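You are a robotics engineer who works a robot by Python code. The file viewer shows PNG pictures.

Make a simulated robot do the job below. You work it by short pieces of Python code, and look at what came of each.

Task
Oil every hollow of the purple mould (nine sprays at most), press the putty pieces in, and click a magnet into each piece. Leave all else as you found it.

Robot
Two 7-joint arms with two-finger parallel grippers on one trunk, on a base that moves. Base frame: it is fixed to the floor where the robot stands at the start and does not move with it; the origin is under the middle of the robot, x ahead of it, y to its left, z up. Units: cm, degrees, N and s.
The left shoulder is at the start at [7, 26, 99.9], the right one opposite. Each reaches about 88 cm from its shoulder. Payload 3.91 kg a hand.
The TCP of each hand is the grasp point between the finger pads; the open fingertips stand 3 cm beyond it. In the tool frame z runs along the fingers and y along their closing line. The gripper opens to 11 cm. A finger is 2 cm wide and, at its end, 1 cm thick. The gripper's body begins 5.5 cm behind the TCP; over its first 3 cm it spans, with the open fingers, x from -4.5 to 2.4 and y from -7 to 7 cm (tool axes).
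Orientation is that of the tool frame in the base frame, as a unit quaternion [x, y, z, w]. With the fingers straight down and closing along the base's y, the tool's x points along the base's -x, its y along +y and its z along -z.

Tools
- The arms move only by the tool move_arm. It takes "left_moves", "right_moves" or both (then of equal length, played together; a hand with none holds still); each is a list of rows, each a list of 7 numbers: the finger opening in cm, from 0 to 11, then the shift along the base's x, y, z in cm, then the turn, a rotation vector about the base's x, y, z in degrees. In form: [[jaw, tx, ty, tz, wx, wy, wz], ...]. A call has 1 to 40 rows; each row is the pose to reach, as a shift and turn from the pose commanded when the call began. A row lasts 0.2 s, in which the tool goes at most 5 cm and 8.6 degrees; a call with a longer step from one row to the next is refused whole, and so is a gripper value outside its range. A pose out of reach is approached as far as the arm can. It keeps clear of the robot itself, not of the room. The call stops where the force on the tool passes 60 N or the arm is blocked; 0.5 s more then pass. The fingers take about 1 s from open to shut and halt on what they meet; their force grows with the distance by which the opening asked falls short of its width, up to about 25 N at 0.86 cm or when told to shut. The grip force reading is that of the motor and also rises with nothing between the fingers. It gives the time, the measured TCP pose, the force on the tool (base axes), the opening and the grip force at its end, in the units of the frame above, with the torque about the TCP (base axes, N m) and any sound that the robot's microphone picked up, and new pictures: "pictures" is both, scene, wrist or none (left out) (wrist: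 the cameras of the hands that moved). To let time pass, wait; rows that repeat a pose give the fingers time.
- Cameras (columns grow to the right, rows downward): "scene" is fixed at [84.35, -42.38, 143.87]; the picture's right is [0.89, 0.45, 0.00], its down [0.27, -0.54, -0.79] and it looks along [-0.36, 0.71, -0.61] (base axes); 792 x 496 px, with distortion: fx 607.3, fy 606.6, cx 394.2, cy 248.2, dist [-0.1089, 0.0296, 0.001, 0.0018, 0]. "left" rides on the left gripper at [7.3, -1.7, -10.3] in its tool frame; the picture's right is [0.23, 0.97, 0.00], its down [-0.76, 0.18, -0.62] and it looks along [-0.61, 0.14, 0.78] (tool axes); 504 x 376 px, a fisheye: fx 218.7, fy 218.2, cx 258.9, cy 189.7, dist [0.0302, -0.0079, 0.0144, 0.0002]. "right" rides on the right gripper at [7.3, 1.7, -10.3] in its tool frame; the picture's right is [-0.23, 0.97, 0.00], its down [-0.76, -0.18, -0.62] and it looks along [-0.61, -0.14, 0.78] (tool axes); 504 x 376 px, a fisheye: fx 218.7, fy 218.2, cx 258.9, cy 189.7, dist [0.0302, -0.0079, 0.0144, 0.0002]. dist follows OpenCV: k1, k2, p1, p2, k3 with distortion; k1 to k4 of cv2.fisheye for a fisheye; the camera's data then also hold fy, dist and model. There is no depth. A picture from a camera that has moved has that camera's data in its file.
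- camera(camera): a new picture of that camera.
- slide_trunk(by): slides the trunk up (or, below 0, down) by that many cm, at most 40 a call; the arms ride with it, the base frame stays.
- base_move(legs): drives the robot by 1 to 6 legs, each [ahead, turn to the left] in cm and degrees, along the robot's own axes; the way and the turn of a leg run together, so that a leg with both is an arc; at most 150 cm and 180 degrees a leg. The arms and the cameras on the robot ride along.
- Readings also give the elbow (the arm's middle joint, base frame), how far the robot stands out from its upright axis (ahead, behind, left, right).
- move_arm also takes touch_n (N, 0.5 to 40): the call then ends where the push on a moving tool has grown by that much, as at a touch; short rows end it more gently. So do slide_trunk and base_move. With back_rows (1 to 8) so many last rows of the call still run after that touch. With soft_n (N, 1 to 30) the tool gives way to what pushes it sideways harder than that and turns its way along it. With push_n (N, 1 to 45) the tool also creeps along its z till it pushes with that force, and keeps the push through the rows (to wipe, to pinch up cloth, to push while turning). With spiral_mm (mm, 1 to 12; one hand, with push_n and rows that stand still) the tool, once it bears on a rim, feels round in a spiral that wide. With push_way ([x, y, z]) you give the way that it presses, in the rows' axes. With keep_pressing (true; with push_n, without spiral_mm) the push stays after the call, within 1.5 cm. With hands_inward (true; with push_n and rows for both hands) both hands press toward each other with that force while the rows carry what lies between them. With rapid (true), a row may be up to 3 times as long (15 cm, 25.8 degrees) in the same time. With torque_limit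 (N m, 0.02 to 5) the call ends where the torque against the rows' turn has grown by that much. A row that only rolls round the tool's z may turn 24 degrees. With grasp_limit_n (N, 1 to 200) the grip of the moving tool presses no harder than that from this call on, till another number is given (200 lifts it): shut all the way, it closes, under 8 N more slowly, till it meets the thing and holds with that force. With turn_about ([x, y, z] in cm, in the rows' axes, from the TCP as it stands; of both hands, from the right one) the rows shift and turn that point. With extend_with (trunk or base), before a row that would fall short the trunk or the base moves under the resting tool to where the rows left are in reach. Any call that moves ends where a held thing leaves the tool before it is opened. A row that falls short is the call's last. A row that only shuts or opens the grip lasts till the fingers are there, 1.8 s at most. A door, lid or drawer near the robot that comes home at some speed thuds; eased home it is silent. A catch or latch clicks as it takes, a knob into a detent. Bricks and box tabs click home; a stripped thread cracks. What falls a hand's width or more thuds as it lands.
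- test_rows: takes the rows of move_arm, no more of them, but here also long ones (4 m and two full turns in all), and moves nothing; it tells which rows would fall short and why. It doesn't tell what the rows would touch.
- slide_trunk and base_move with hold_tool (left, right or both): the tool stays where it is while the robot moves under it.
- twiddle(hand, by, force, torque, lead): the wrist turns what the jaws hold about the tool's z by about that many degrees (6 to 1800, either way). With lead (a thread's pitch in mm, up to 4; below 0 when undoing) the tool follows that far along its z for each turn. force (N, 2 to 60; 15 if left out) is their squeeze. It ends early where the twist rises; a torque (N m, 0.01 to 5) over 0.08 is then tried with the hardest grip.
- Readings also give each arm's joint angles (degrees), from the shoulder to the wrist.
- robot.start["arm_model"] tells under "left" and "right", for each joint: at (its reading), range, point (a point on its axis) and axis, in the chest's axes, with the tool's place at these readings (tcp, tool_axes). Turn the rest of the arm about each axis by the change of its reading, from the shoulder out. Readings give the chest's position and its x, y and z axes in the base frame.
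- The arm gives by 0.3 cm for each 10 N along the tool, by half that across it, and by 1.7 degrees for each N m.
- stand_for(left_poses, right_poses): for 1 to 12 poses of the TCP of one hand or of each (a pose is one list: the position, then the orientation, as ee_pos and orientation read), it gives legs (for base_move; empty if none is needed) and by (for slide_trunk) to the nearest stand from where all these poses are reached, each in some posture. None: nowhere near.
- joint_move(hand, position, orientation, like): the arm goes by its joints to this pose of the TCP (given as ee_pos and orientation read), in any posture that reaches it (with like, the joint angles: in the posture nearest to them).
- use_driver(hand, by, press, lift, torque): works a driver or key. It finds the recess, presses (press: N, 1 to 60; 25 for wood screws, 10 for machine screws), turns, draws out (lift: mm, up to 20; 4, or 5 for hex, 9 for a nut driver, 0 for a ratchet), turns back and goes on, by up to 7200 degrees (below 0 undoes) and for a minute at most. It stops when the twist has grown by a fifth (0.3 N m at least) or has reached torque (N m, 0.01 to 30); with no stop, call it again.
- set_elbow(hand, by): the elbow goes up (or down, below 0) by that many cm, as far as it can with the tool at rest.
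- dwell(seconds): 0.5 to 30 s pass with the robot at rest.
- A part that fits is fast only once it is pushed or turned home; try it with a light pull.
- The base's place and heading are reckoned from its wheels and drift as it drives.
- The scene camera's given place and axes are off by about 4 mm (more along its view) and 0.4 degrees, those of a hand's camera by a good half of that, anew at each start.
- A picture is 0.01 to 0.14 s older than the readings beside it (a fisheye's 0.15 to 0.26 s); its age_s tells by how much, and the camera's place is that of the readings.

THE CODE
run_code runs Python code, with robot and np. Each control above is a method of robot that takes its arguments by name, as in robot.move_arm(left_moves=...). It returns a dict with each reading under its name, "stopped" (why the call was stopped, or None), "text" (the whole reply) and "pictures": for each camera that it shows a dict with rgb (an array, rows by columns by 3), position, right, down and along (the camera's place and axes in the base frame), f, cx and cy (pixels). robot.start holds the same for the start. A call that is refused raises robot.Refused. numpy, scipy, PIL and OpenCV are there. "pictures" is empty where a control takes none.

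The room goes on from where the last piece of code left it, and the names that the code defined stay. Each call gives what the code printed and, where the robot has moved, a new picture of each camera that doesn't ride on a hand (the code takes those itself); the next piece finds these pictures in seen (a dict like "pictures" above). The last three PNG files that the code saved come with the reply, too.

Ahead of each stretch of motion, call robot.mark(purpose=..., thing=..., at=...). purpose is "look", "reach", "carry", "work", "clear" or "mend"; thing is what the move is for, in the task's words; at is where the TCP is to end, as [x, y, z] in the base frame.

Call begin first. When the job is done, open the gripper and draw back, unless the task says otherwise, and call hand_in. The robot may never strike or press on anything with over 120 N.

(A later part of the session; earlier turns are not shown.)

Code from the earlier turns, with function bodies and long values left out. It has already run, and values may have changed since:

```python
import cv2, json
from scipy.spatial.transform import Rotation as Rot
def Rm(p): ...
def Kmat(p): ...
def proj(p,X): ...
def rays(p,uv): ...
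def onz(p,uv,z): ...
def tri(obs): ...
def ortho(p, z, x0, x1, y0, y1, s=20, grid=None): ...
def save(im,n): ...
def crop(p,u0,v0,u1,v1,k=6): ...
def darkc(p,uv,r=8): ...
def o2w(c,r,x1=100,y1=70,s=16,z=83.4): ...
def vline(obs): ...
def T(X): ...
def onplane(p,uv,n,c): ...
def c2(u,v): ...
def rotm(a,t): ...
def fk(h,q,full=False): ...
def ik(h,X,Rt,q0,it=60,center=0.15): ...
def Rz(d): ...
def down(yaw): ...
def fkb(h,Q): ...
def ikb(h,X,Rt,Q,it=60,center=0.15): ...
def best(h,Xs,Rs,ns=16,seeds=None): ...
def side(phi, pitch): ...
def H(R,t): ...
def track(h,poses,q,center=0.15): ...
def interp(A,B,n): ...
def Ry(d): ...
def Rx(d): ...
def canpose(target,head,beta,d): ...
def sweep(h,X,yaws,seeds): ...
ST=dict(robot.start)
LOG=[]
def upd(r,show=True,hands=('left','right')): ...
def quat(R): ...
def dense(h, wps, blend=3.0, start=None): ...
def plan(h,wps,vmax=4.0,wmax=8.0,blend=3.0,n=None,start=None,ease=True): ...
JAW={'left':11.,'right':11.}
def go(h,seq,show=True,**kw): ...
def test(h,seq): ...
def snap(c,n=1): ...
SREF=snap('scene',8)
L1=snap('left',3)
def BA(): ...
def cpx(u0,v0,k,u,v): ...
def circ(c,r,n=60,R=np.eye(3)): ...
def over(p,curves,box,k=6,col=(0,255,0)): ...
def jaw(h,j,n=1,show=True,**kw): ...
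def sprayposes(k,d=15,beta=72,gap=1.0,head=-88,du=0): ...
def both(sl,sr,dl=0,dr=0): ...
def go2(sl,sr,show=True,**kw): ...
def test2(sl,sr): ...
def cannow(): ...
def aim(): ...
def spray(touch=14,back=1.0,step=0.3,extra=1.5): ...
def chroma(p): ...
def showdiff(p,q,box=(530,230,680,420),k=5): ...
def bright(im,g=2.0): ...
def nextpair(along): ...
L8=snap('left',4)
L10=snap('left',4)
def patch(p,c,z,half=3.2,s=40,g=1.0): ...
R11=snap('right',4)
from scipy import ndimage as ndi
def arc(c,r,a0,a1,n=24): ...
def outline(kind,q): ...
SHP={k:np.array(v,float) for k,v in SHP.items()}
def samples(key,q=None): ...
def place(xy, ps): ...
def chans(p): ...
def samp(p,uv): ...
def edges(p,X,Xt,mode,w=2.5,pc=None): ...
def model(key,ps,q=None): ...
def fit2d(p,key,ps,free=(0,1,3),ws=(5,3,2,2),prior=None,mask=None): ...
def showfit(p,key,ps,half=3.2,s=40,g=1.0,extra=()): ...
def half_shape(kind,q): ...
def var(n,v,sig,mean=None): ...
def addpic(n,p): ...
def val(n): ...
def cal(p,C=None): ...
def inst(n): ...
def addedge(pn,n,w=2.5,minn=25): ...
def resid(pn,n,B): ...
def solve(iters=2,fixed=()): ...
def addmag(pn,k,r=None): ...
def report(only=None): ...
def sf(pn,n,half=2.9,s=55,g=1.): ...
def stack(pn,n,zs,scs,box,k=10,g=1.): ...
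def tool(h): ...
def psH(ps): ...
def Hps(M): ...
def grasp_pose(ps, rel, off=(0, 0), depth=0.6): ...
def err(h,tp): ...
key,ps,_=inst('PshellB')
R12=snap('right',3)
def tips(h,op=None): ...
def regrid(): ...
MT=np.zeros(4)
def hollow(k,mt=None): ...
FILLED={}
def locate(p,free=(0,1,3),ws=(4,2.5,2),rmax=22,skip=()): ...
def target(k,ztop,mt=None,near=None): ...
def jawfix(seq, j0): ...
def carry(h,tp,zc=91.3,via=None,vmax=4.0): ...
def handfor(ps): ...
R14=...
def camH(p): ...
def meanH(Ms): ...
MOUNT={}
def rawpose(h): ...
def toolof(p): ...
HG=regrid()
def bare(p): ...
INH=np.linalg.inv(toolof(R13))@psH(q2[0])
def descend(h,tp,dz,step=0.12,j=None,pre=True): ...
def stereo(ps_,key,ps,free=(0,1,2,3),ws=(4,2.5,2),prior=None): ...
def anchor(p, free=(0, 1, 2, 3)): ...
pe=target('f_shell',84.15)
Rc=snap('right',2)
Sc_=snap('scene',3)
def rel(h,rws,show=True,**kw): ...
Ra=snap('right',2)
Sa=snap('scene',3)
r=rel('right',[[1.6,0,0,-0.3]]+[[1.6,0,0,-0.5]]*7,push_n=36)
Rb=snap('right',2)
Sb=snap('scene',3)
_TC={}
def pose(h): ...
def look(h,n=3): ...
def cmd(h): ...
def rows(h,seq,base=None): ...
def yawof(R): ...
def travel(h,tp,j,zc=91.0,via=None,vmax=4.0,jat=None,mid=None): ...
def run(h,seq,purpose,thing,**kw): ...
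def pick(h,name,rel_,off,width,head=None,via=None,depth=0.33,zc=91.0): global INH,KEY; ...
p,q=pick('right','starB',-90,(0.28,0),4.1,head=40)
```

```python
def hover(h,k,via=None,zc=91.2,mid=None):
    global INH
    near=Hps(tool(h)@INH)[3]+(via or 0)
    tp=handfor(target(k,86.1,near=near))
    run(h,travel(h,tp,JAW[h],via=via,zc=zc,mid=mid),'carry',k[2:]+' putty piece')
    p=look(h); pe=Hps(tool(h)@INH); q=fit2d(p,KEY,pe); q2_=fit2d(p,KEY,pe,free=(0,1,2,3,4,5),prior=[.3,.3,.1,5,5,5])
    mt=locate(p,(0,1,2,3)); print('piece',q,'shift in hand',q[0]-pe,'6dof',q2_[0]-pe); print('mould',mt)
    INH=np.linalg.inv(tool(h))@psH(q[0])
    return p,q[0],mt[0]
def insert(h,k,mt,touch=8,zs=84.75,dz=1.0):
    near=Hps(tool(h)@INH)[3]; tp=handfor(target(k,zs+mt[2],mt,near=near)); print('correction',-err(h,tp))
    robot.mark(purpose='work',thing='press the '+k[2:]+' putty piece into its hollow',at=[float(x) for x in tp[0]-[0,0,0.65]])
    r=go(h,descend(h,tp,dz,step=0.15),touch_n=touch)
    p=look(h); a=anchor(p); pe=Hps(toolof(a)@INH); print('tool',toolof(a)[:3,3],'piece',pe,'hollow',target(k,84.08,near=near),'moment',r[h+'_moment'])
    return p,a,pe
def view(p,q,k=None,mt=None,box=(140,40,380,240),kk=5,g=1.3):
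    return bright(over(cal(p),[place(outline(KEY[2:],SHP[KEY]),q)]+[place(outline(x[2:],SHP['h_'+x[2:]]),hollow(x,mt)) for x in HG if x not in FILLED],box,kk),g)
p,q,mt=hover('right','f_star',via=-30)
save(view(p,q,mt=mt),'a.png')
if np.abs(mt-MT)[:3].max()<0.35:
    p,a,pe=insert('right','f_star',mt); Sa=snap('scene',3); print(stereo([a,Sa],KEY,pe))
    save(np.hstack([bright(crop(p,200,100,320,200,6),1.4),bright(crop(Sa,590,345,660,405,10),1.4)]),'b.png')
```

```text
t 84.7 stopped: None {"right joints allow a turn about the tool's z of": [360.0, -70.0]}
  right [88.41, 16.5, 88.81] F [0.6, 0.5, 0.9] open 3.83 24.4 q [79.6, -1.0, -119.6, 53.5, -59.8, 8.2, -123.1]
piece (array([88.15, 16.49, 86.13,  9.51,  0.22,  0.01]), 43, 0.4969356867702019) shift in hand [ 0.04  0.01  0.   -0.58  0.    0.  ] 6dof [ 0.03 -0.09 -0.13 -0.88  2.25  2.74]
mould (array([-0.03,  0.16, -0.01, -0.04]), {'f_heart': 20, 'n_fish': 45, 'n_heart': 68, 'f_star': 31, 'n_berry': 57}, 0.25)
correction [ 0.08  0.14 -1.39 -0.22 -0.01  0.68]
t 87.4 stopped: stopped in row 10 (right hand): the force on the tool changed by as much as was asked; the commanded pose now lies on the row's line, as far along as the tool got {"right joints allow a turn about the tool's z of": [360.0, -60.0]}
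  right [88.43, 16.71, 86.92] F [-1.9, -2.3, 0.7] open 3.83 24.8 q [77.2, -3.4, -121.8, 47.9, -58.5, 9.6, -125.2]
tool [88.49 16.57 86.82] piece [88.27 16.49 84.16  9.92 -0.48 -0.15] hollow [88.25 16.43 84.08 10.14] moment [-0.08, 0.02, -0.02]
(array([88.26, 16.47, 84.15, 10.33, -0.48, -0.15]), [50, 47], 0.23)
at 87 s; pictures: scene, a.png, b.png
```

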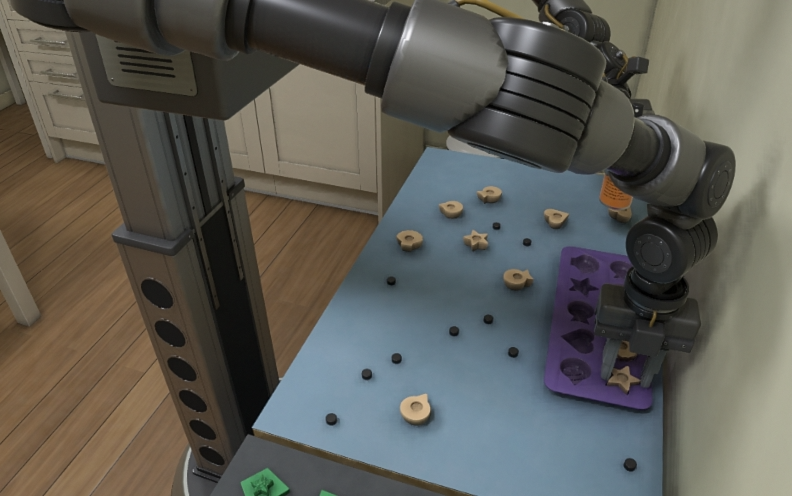

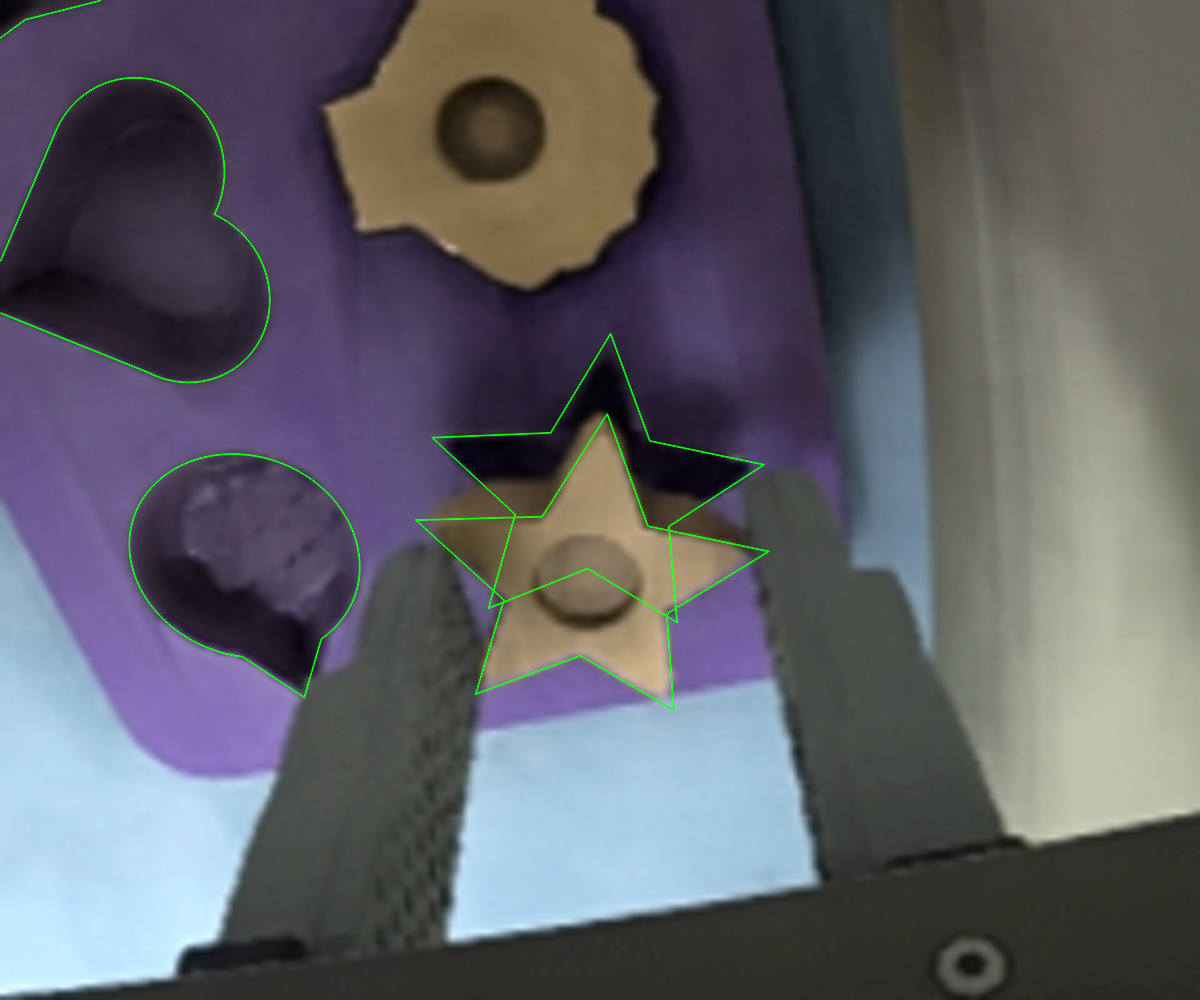

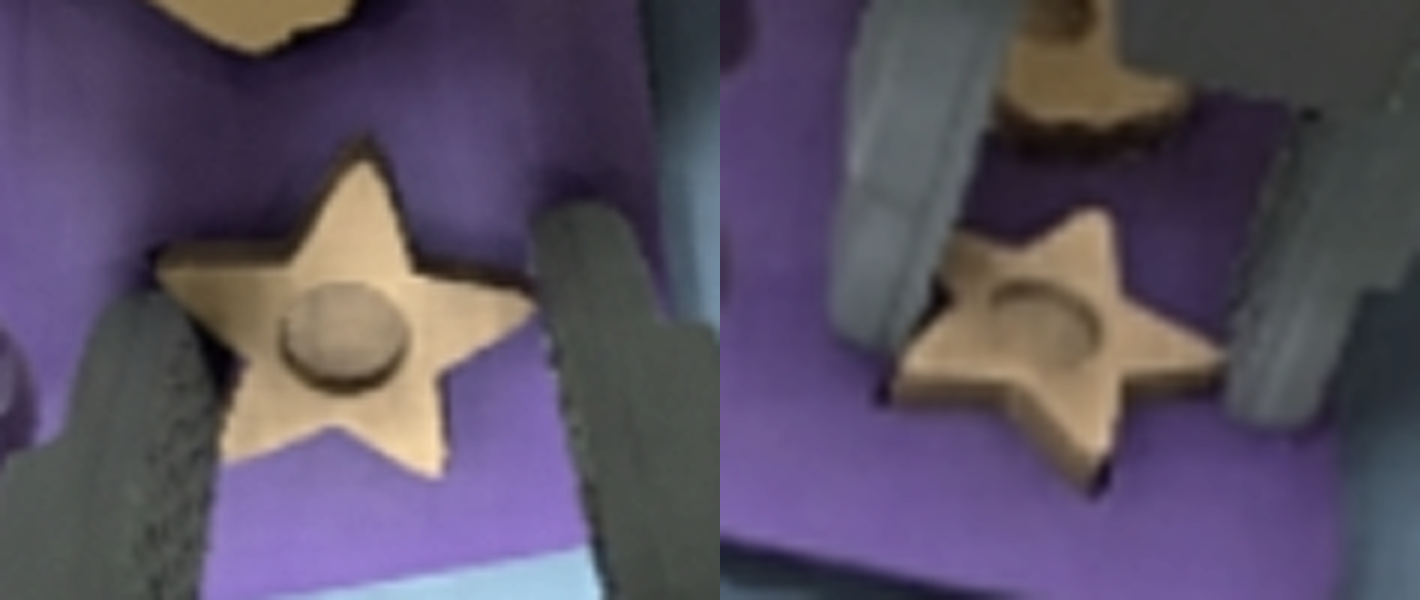

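```python
r=rel('right',[[0,0,0,0]]*5,push_n=30); print(r.get('right_mean force'))
p=look('right'); a=anchor(p); Sa=snap('scene',3); print(toolof(a)[:3,3],stereo([a,Sa],KEY,pe),locate(Sa)[0])
Fz=r['right_wrist_force'][2]
robot.mark(purpose='work',thing='check the star putty piece with a light pull',at=[88.5,16.6,86.9])
u=(Fz-4)/24.
r=rel('right',[[0,0,0,u*0.5],[0,0,0,u]]+[[0,0,0,u]]*2); F0=r['right_mean force']; print(F0)
r=rel('right',[[0,0,0,0.05*(i+1)] for i in range(int((max(F0[2],0)/24+0.2)/0.05)+1)],touch_n=max(F0[2],0)+1.5)
p=look('right'); a=anchor(p); Sb=snap('scene',3); print(toolof(a)[:3,3],stereo([a,Sb],KEY,pe),locate(Sb)[0])
save(np.hstack([bright(crop(Sa,590,345,660,415,10),1.4),bright(crop(Sb,590,345,660,415,10),1.4)]),'b.png')
```

```text
t 88.7 stopped: None {"right joints allow a turn about the tool's z of": [360.0, -60.0]}
  right [88.45, 16.85, 86.75] F [-3.9, -5.7, 28.5] open 3.83 24.8 q [76.6, -4.4, -122.5, 45.6, -58.3, 10.7, -126.2]
[-3.09, -5.25, 20.75]
[88.49 16.6  86.64] (array([88.25, 16.48, 84.14,  9.87, -0.48, -0.15]), [51, 48], 0.28) [-0.01 -0.02  0.   -0.11]
t 89.6 stopped: None {"right joints allow a turn about the tool's z of": [360.0, -60.0]}
  right [88.47, 16.85, 86.75] F [-3.5, -5.0, 7.3] open 3.83 24.6 q [76.9, -4.0, -122.3, 46.6, -58.4, 10.3, -125.8]
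[-3.65, -5.06, 7.79]
t 92.0 stopped: None {"right joints allow a turn about the tool's z of": [360.0, -60.0]}
  right [88.49, 16.85, 86.91] F [0.6, -0.9, -1.5] open 3.83 25.1 q [77.4, -3.4, -121.7, 48.4, -58.4, 9.3, -125.0]
[88.48 16.61 86.85] (array([88.29, 16.55, 84.47, 10.15, -0.48, -0.15]), [49, 46], 0.42) [-0.    0.05  0.    0.16]
at 92 s; pictures: scene, b.png
```

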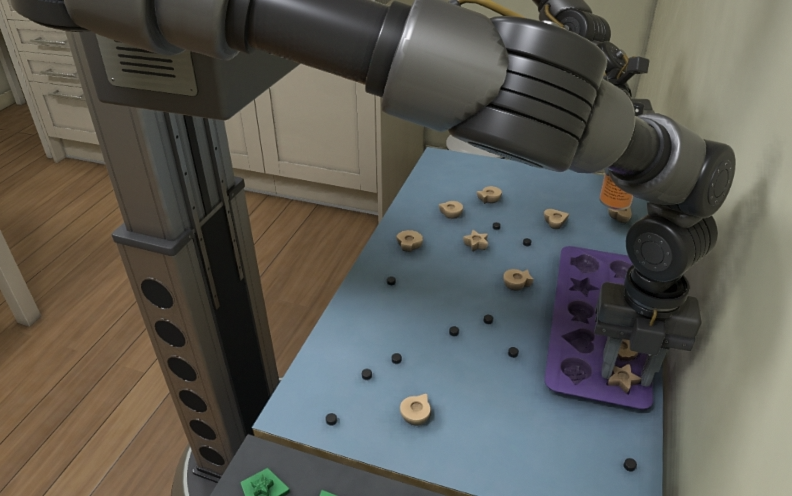

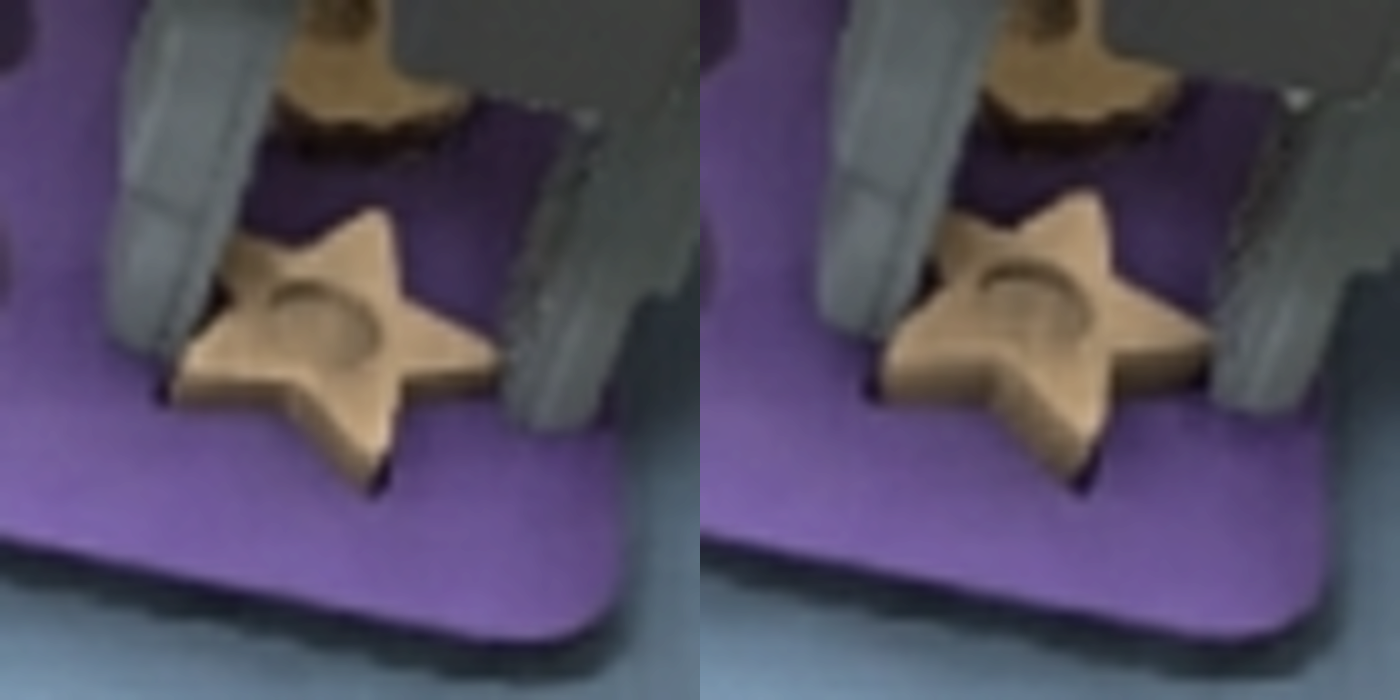

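```python
def mould_update(S_=None):
    S_=S_ or snap('scene',3); mt,ks,e=locate(S_)
    if sum(ks.values())>150 and e<0.35: MT[:]=mt
    return S_,mt,sum(ks.values()),e
print(mould_update(Sb)[1:])
def letgo_press(h,k,width,tool_z,shift=(0,0),F=30,jp=1.6):
    # open a little, lift the tips over the piece, narrow them and press its top
    dz=87.08+0.5-tool_z; sx,sy=shift; jo=width+0.9
    rel(h,[[jo,0,0,0],[jo,0,0,dz*0.55],[jo,sx,sy,dz],[jp,sx,sy,dz]],show=False)
    r=rel(h,[[jp,0,0,-0.35]]+[[jp,0,0,-0.6]]*5,push_n=F); print('mean force',r.get(h+'_mean force'))
    FILLED[k]=True
    S_,mt,n,e=mould_update(); p=look(h); print('tool z',pose(h)[0][2],'mould',mt,n,e)
    return p,S_
robot.mark(purpose='work',thing='press the star putty piece home again',at=[88.3,16.5,87.1])
rel('right',[[0,0,0,0.7],[0,0,0,1.5],[0,0,0,1.8],[0,0,-0.03,1.3],[0,0,-0.05,0.5],[0,-0.02,-0.05,0.0],[0,-0.02,-0.05,-0.15]])
p,Sa=letgo_press('right','f_star',3.85,pose('right')[0][2],shift=(-0.15,-0.03),jp=1.0)
print(fit2d(Sa,KEY,target('f_star',84.08)),target('f_star',84.08))
save(np.hstack([bright(crop(p,200,100,320,200,6),1.4),bright(crop(Sa,590,345,660,405,10),1.4)]),'b.png')
```

```text
(array([-0.  ,  0.05,  0.  ,  0.16]), 375, 0.2)
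t 93.7 stopped: None {"right joints allow a turn about the tool's z of": [360.0, -60.0]}
  right [88.35, 16.68, 86.82] F [-0.8, 0.3, -0.1] open 3.83 24.5 q [77.3, -3.2, -121.8, 48.4, -58.2, 9.3, -125.1]
t 97.3 stopped: None {"right joints allow a turn about the tool's z of": [360.0, -60.0]}
  right [88.4, 16.65, 87.01] F [-0.5, -2.2, 29.1] open 1.06 0.1 q [77.3, -3.6, -122.0, 47.4, -58.3, 10.2, -125.5]
mean force [-0.54, -1.99, 28.87]
tool z 87.04024436438522 mould [0.   0.07 0.   0.18] 358 0.18
(array([88.22, 16.55, 84.08, 13.38]), 25, 0.18149515759214258) [88.31 16.54 84.08 10.41]
at 97 s; pictures: scene, b.png
```

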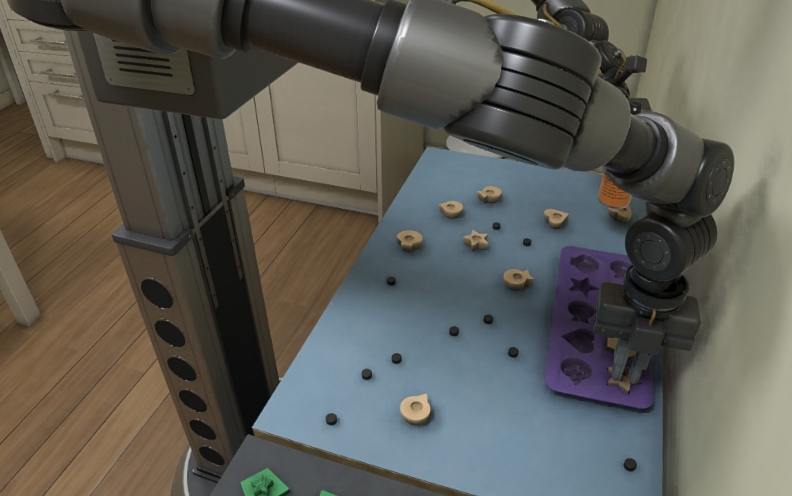

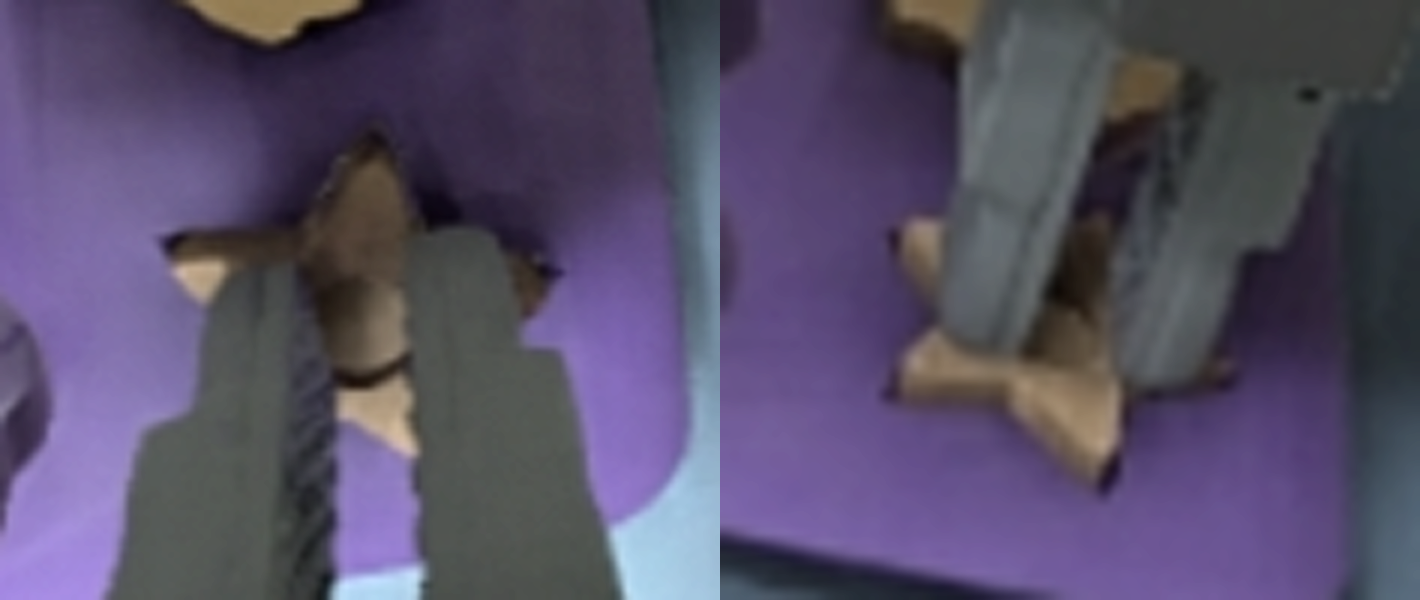

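```python
def insert(h,k,mt,zend=84.17):
    near=Hps(tool(h)@INH)[3]; tp=handfor(target(k,zend+mt[2],mt,near=near)); print('correction',-err(h,tp))
    robot.mark(purpose='work',thing='press the '+k[2:]+' putty piece into its hollow',at=[float(round(x,1)) for x in tp[0]])
    seq=[(tp[0]+[0,0,z],tp[1],JAW[h]) for z in (1.5,1.05,0.65,0.35,0.15,0.0)]
    r=go(h,seq,touch_n=6)
    p=look(h); a=anchor(p); pe=Hps(toolof(a)@INH); tg=target(k,84.08,near=near); print('tool',toolof(a)[:3,3],'piece',pe,'off',pe[:4]-tg,'moment',r[h+'_moment'])
    return p,a,pe,tg
p,q=pick('right','berryB',180,(-0.42,0),3.76)
im1=bright(over(cal(p),[place(outline(KEY[2:],SHP[KEY]),q)],(180,100,340,220),5),1.2)
save(im1,'a.png')
p,q,mt=hover('right','n_berry',via=-163)
save(view(p,q,mt=mt),'b.png')
```

```text
t 100.0 stopped: None {"right joints allow a turn about the tool's z of": [250.0, -90.0]}
  right [66.03, 0.63, 87.86] F [0.9, 0.4, 0.6] open 5.29 0.1 q [73.9, 29.4, -118.0, 118.9, -63.8, -29.3, -79.5]
seen (array([66.36,  1.07, 83.84, 85.65]), 54, 0.4859879486121687) d [-0.02  0.02  0.    2.78]
t 102.0 stopped: None {"right joints allow a turn about the tool's z of": [260.0, -90.0]}
  right [66.46, 0.74, 86.38] F [-0.4, -0.2, -0.6] open 3.67 25.2 q [72.2, 29.5, -118.2, 115.5, -61.8, -29.1, -85.3]
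gripped (array([66.56,  1.17, 83.84, 85.37]), 44, 0.3482412096888546) in hand [0.52 0.04 2.5 ] err [ 0.16 -0.   -0.17  0.06  0.33 -0.23]
t 108.1 stopped: None {"right joints allow a turn about the tool's z of": [120.0, -250.0]}
  right [82.35, 15.88, 88.53] F [0.8, -0.2, -0.4] open 3.66 24.6 q [73.9, 6.9, -103.7, 70.8, -69.8, -10.3, 60.9]
piece (array([ 82.59,  15.27,  86.04, -79.65,   0.06,   0.06]), 31, 0.44095339175923265) shift in hand [ 0.02  0.    0.   -0.33  0.    0.  ] 6dof [ 0.05 -0.04  0.02 -1.42  0.93  4.14]
mould (array([-0.02,  0.1 , -0.14,  0.05]), {'n_heart': 54, 'n_berry': 22}, 0.25)
at 108 s; pictures: scene, a.png, b.png
```

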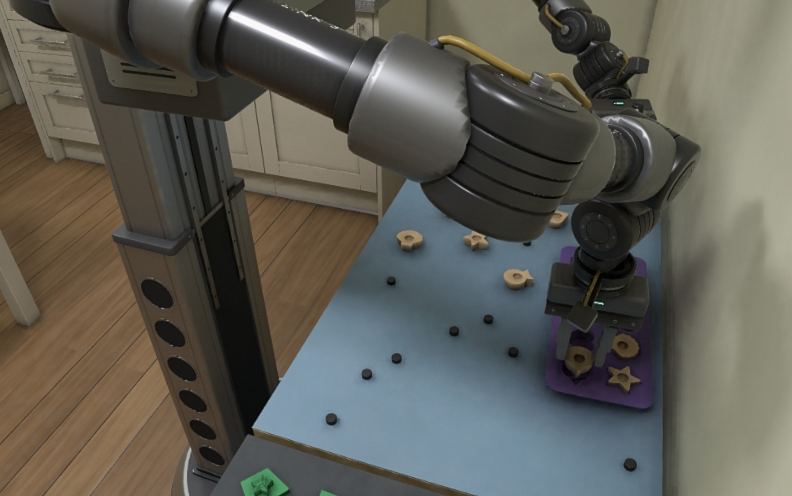

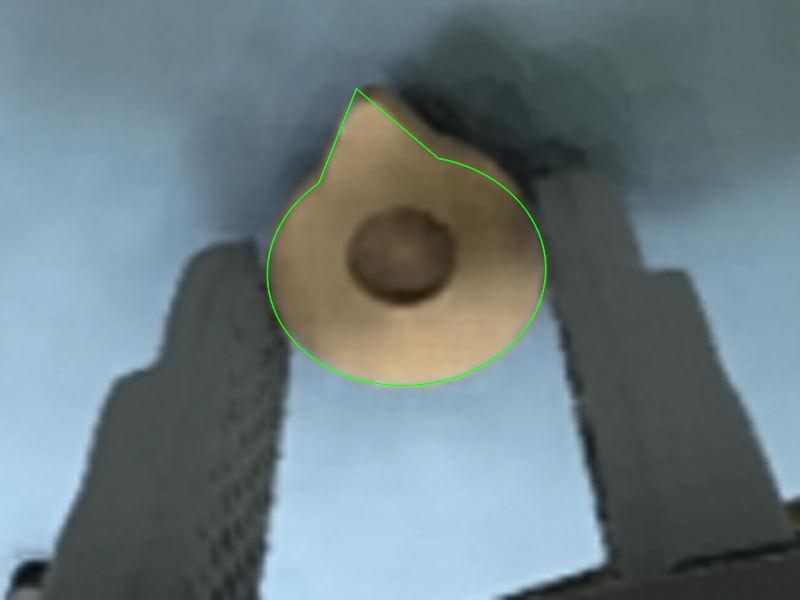

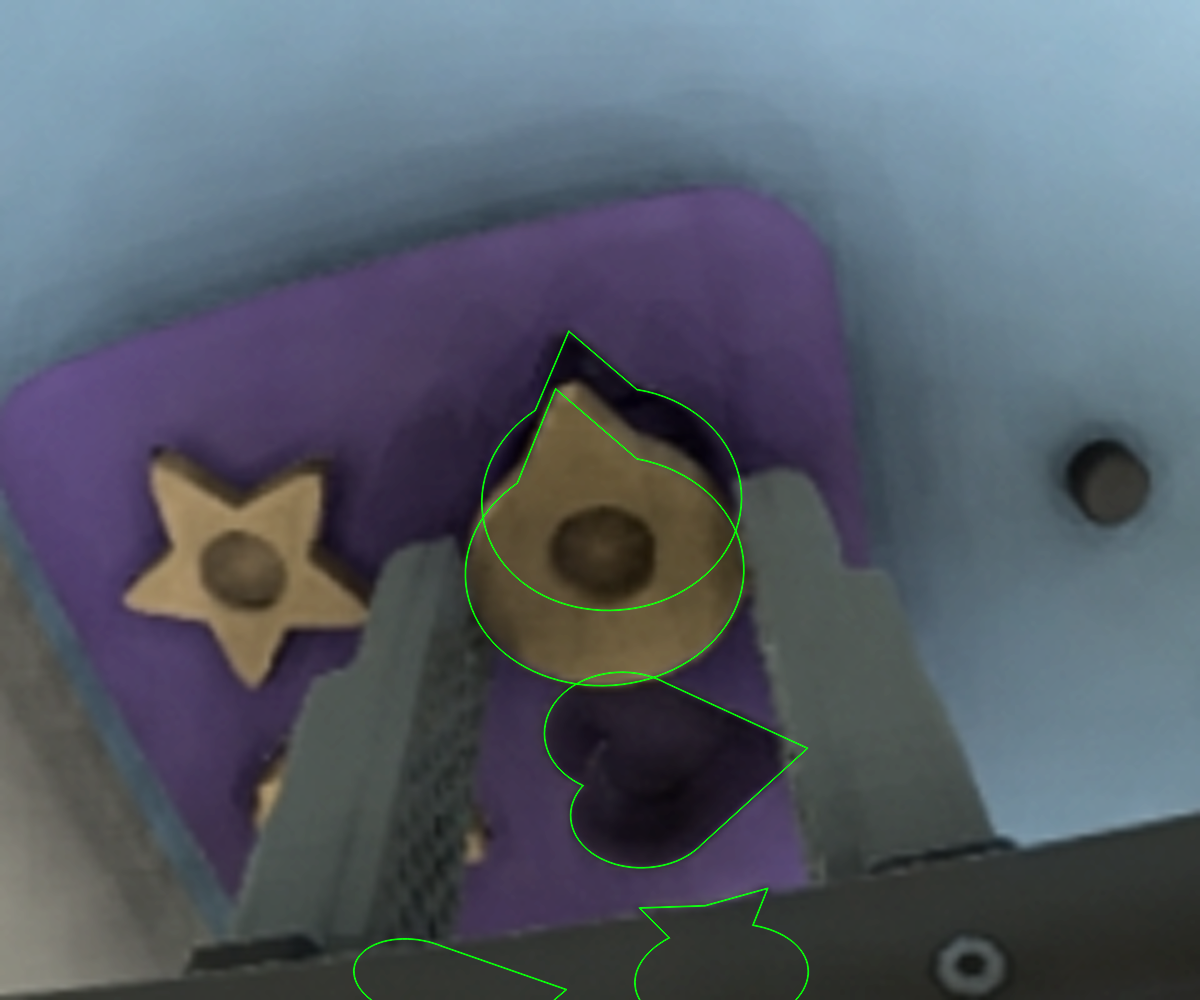

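```python
Sa=snap('scene',5); p=look('right',5)
qs=fit2d(Sa,KEY,q); print(qs, stereo([anchor(p),Sa],KEY,q))
X,Xt=model(KEY,q); e,n,ok,b=edges(p,X,Xt,'p',2.5)
im=bright(crop(p,225,105,295,185,10),1.7).copy()
for x,o in zip(e,ok): cv2.circle(im,tuple(np.round((x-[225,105]+.5)*10-.5).astype(int)),3,(0,255,0) if o else (255,0,0),-1)
im2=cv2.resize(showfit(Sa,KEY,qs[0],g=1.6),(800,800),interpolation=cv2.INTER_CUBIC)
save(np.hstack([im,im2]),'a.png')
```

```text
(array([ 82.59,  15.27,  86.04, -79.65,   0.06,   0.06]), 0, 9) (array([ 82.62,  15.15,  86.28, -79.87,   0.06,   0.06]), [29, 8], 0.3)
at 108 s; pictures: a.png
```

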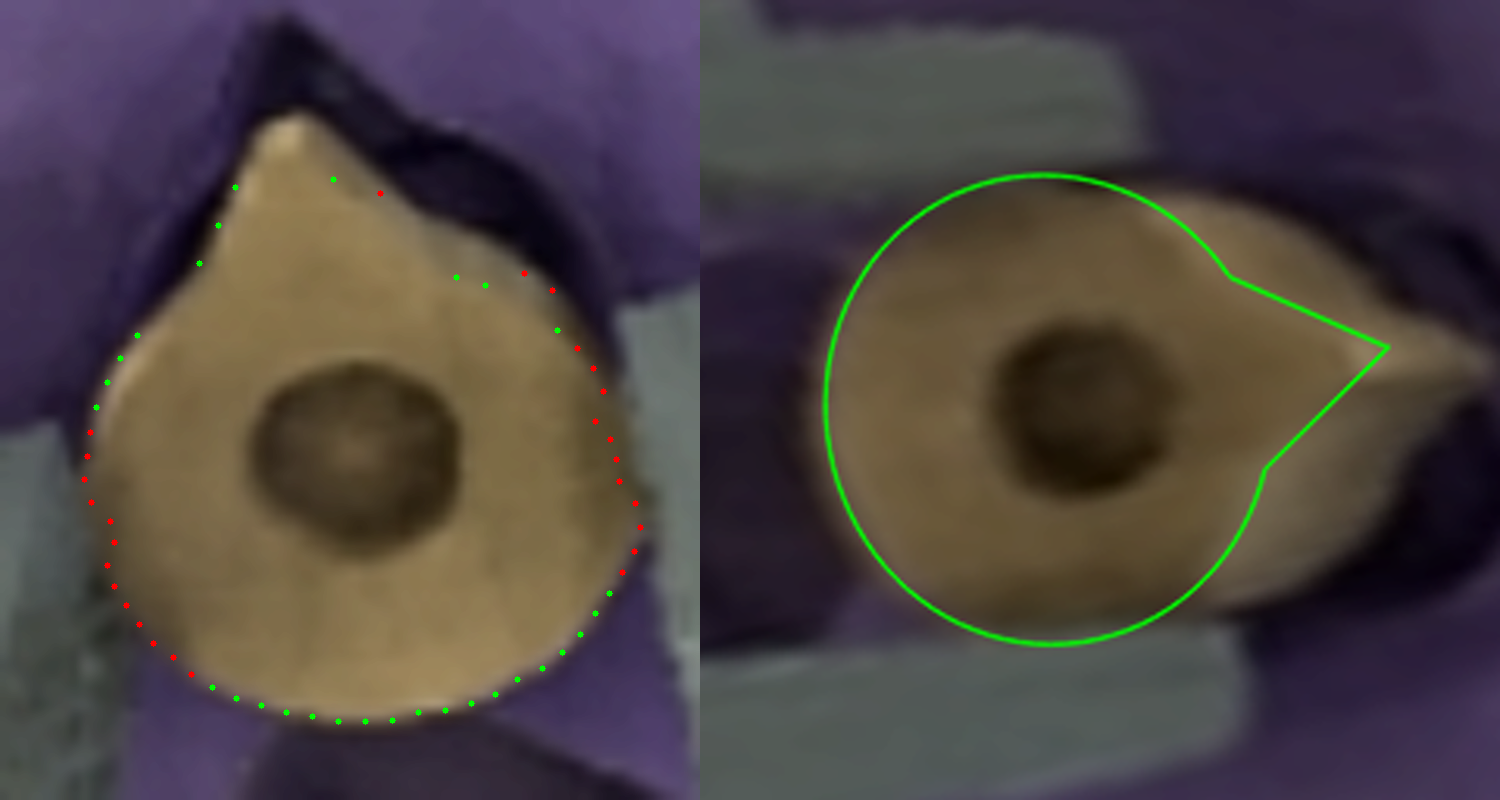

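```python
def edges(p,X,Xt,mode,w=2.5,pc=None):
    pc=pc or cal(p); u=proj(pc,X); t=proj(pc,X+0.02*Xt)-u; t/=np.linalg.norm(t,axis=1)[:,None]; n=np.c_[-t[:,1],t[:,0]]
    out=proj(pc,X+0.02*np.cross(Xt,[0,0,1.]))-u; n*=np.sign((out*n).sum(1))[:,None]
    s=np.arange(-w-1.5,w+1.51,0.25); pts=u[:,None]+s[None,:,None]*n[:,None]
    v=(samp(p,pts)*2+samp(p,pts+0.8*t[:,None])+samp(p,pts-0.8*t[:,None]))/4
    ch={'p':-v[...,0],'h':v[...,2],'k':v[...,0],'m':v[...,0]}[mode]
    g=ndi.gaussian_filter1d(ch,1.6,axis=1,order=1)*4; gg=g[:,6:-6]; k=gg.argmax(1)+6; ar=np.arange(len(X))
    a_,b_,c_=g[ar,k-1],g[ar,k],g[ar,k+1]; d=s[k]+0.25*np.clip(0.5*(a_-c_)/np.minimum(a_-2*b_+c_,-1e-6),-1,1)
    vin=v[ar,k-6]; vout=v[ar,k+6]; Hh,Ww=p['rgb'].shape[:2]
    ok=(k>6)&(k<len(s)-7)&(u[:,0]>3)&(u[:,0]<Ww-4)&(u[:,1]>3)&(u[:,1]<Hh-4)&((X-pc['position'])@pc['along']>0)
    if p['cam']!='scene': ok&=np.hypot(u[:,0]-p['cx'],u[:,1]-p['cy'])<248
    putty=lambda c:(c[:,0]>c[:,2]*1.22)&(c[:,0]>c[:,1]*1.05)&(c[:,0]>42)
    purple=lambda c:(c[:,2]>c[:,1]*1.3+1)&(c[:,0]>c[:,1]*1.05)
    if mode=='p': ok&=putty(vin)&(b_>0.06*vin[:,0])
    if mode=='h': ok&=purple(vout)&(vin[:,2]>vin[:,1]*1.08)&(b_>np.maximum(3,0.07*vout[:,2]))
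    if mode=='k': ok&=putty(vout)&(b_>0.04*vout[:,0])
    return u+d[:,None]*n,n,ok,b_
def finish(h,k,mt,width,jp=1.6,zend=84.2):
    p,a,pe,tg=insert(h,k,mt,zend)
    im=bright(crop(p,195,95,325,205,5),1.4)
    if pe[2]>84.45 or np.abs(pe[:2]-tg[:2]).max()>0.3:
        print('NOT SEATED'); save(im,'c.png'); return False
    sh=(tg[:2]-toolof(a)[:2,3])*0.8
    p,Sa=letgo_press(h,k,width,toolof(a)[2,3],shift=sh,jp=jp)
    uv=proj(cal(Sa),tg[:3])[0].astype(int)
    save(np.hstack([im,bright(crop(p,195,95,325,205,5),1.4),bright(crop(Sa,uv[0]-28,uv[1]-30,uv[0]+28,uv[1]+25,10),1.4)]),'c.png'); return True
finish('right','n_berry',mt,3.7)
```

```text
correction [-0.11  0.14 -1.98 -0.06 -0.06 -0.07]
t 109.6 stopped: None {"right joints allow a turn about the tool's z of": [120.0, -250.0]}
  right [82.29, 15.96, 86.67] F [0.9, 0.5, 3.6] open 3.66 24.6 q [72.0, 6.0, -104.6, 67.7, -67.8, -10.6, 58.7]
tool [82.42 15.88 86.74] piece [ 82.52  15.37  84.23 -79.75   0.13   0.  ] off [-0.01 -0.    0.15 -0.17] moment [0.01, 0.01, 0.0]
t 114.2 stopped: None {"right joints allow a turn about the tool's z of": [130.0, -250.0]}
  right [82.59, 15.65, 86.97] F [-2.8, -5.1, 32.0] open 1.59 0.7 q [72.3, 6.2, -104.2, 66.8, -68.4, -9.9, 57.7]
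mean force [-1.63, -4.61, 30.95]
tool z 87.02434674258066 mould [0.   0.08 0.   0.2 ] 26 0.07
at 114 s; pictures: scene, c.png
```

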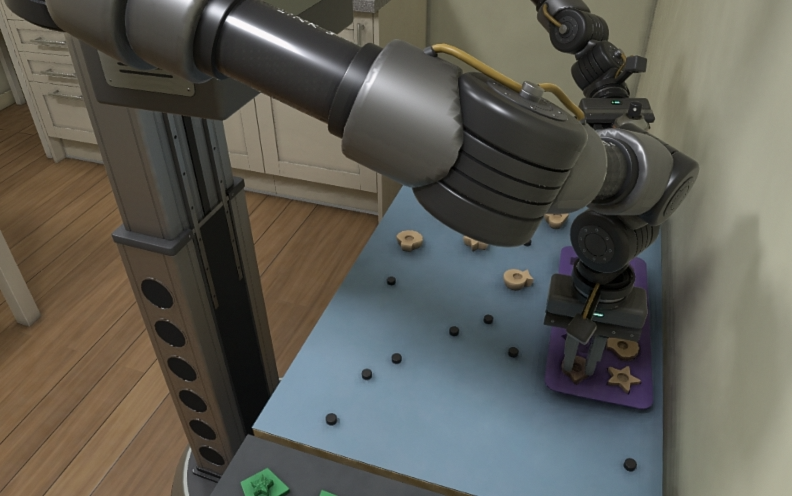

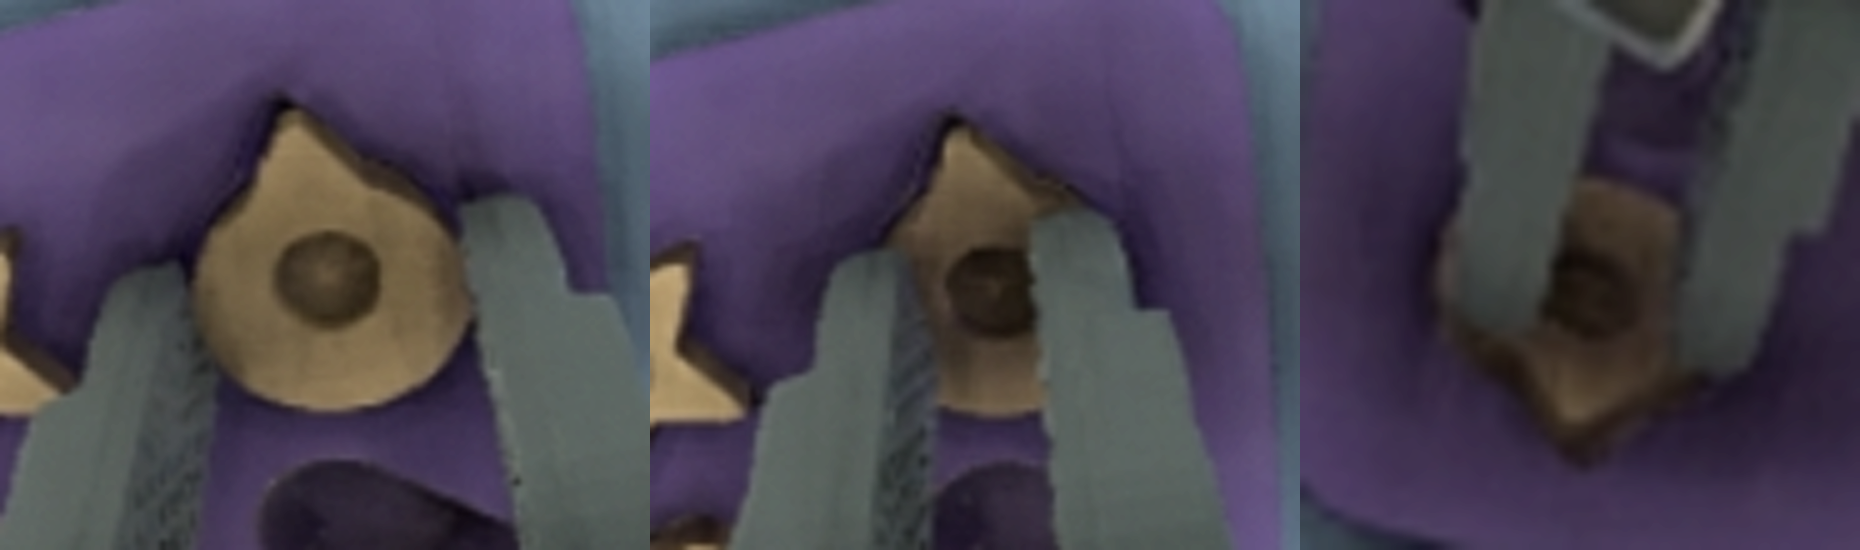

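```python
def magov(p,k,r,z0,z1,box=16,kk=14):
    c=inst('M'+k)[1]; pc=cal(p); uv=proj(pc,c)[0].astype(int)
    return bright(over(pc,[circ([c[0],c[1],z0],r),circ([c[0],c[1],z1],r)],(uv[0]-box,uv[1]-box,uv[0]+box,uv[1]+box),kk),1.5)
row1=np.hstack([magov(R12,'m5',.66,82.1,82.7),magov(R14,'m9',.66,82.1,82.7),magov(L10,'m9',.66,82.1,82.7)])
row2=np.hstack([magov(SREF,'m10',.66,82.1,82.7,8,28),magov(SREF,'m3',.66,82.1,82.7,8,28),magov(R11,'m9',.66,82.1,82.7)])
def pockov(p,ps,r,d,box=16,kk=14):
    pc=cal(p); uv=proj(pc,ps[:3])[0].astype(int)
    return bright(over(pc,[circ(ps[:3],r),circ(ps[:3]-[0,0,d],r)],(uv[0]-box,uv[1]-box,uv[0]+box,uv[1]+box),kk),1.0)
row3=np.hstack([pockov(R12,inst('PshellB')[1],.72,.35),pockov(L8,inst('PfishB')[1],.72,.35),pockov(SREF,inst('PberryB')[1],.72,.35,8,28)])
save(np.vstack([row1,row2,row3]),'a.png')
save(bright(crop(L1,290,0,400,110,8),1.2),'b.png')
print([ (l['time'],l['stands out'][0],round(float((np.array(l['right_ee_pos'][:2])-[28.46,16.89])@[0.9914,0.1305]),1)) for l in LOG[-16:]])
```

```text
[(80.7, 59.3, 46.7), (82.6, 59.3, 46.5), (84.7, 64.9, 59.4), (87.4, 65.0, 59.4), (88.7, 65.0, 59.5), (89.6, 65.0, 59.5), (92.0, 65.1, 59.5), (93.7, 65.0, 59.3), (95.9, 64.9, 59.3), (97.3, 65.0, 59.4), (100.0, 59.3, 35.1), (102.0, 59.3, 35.6), (108.1, 60.2, 53.3), (109.6, 60.2, 53.2), (112.9, 60.4, 53.5), (114.2, 60.4, 53.5)]
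at 114 s; pictures: a.png, b.png
```

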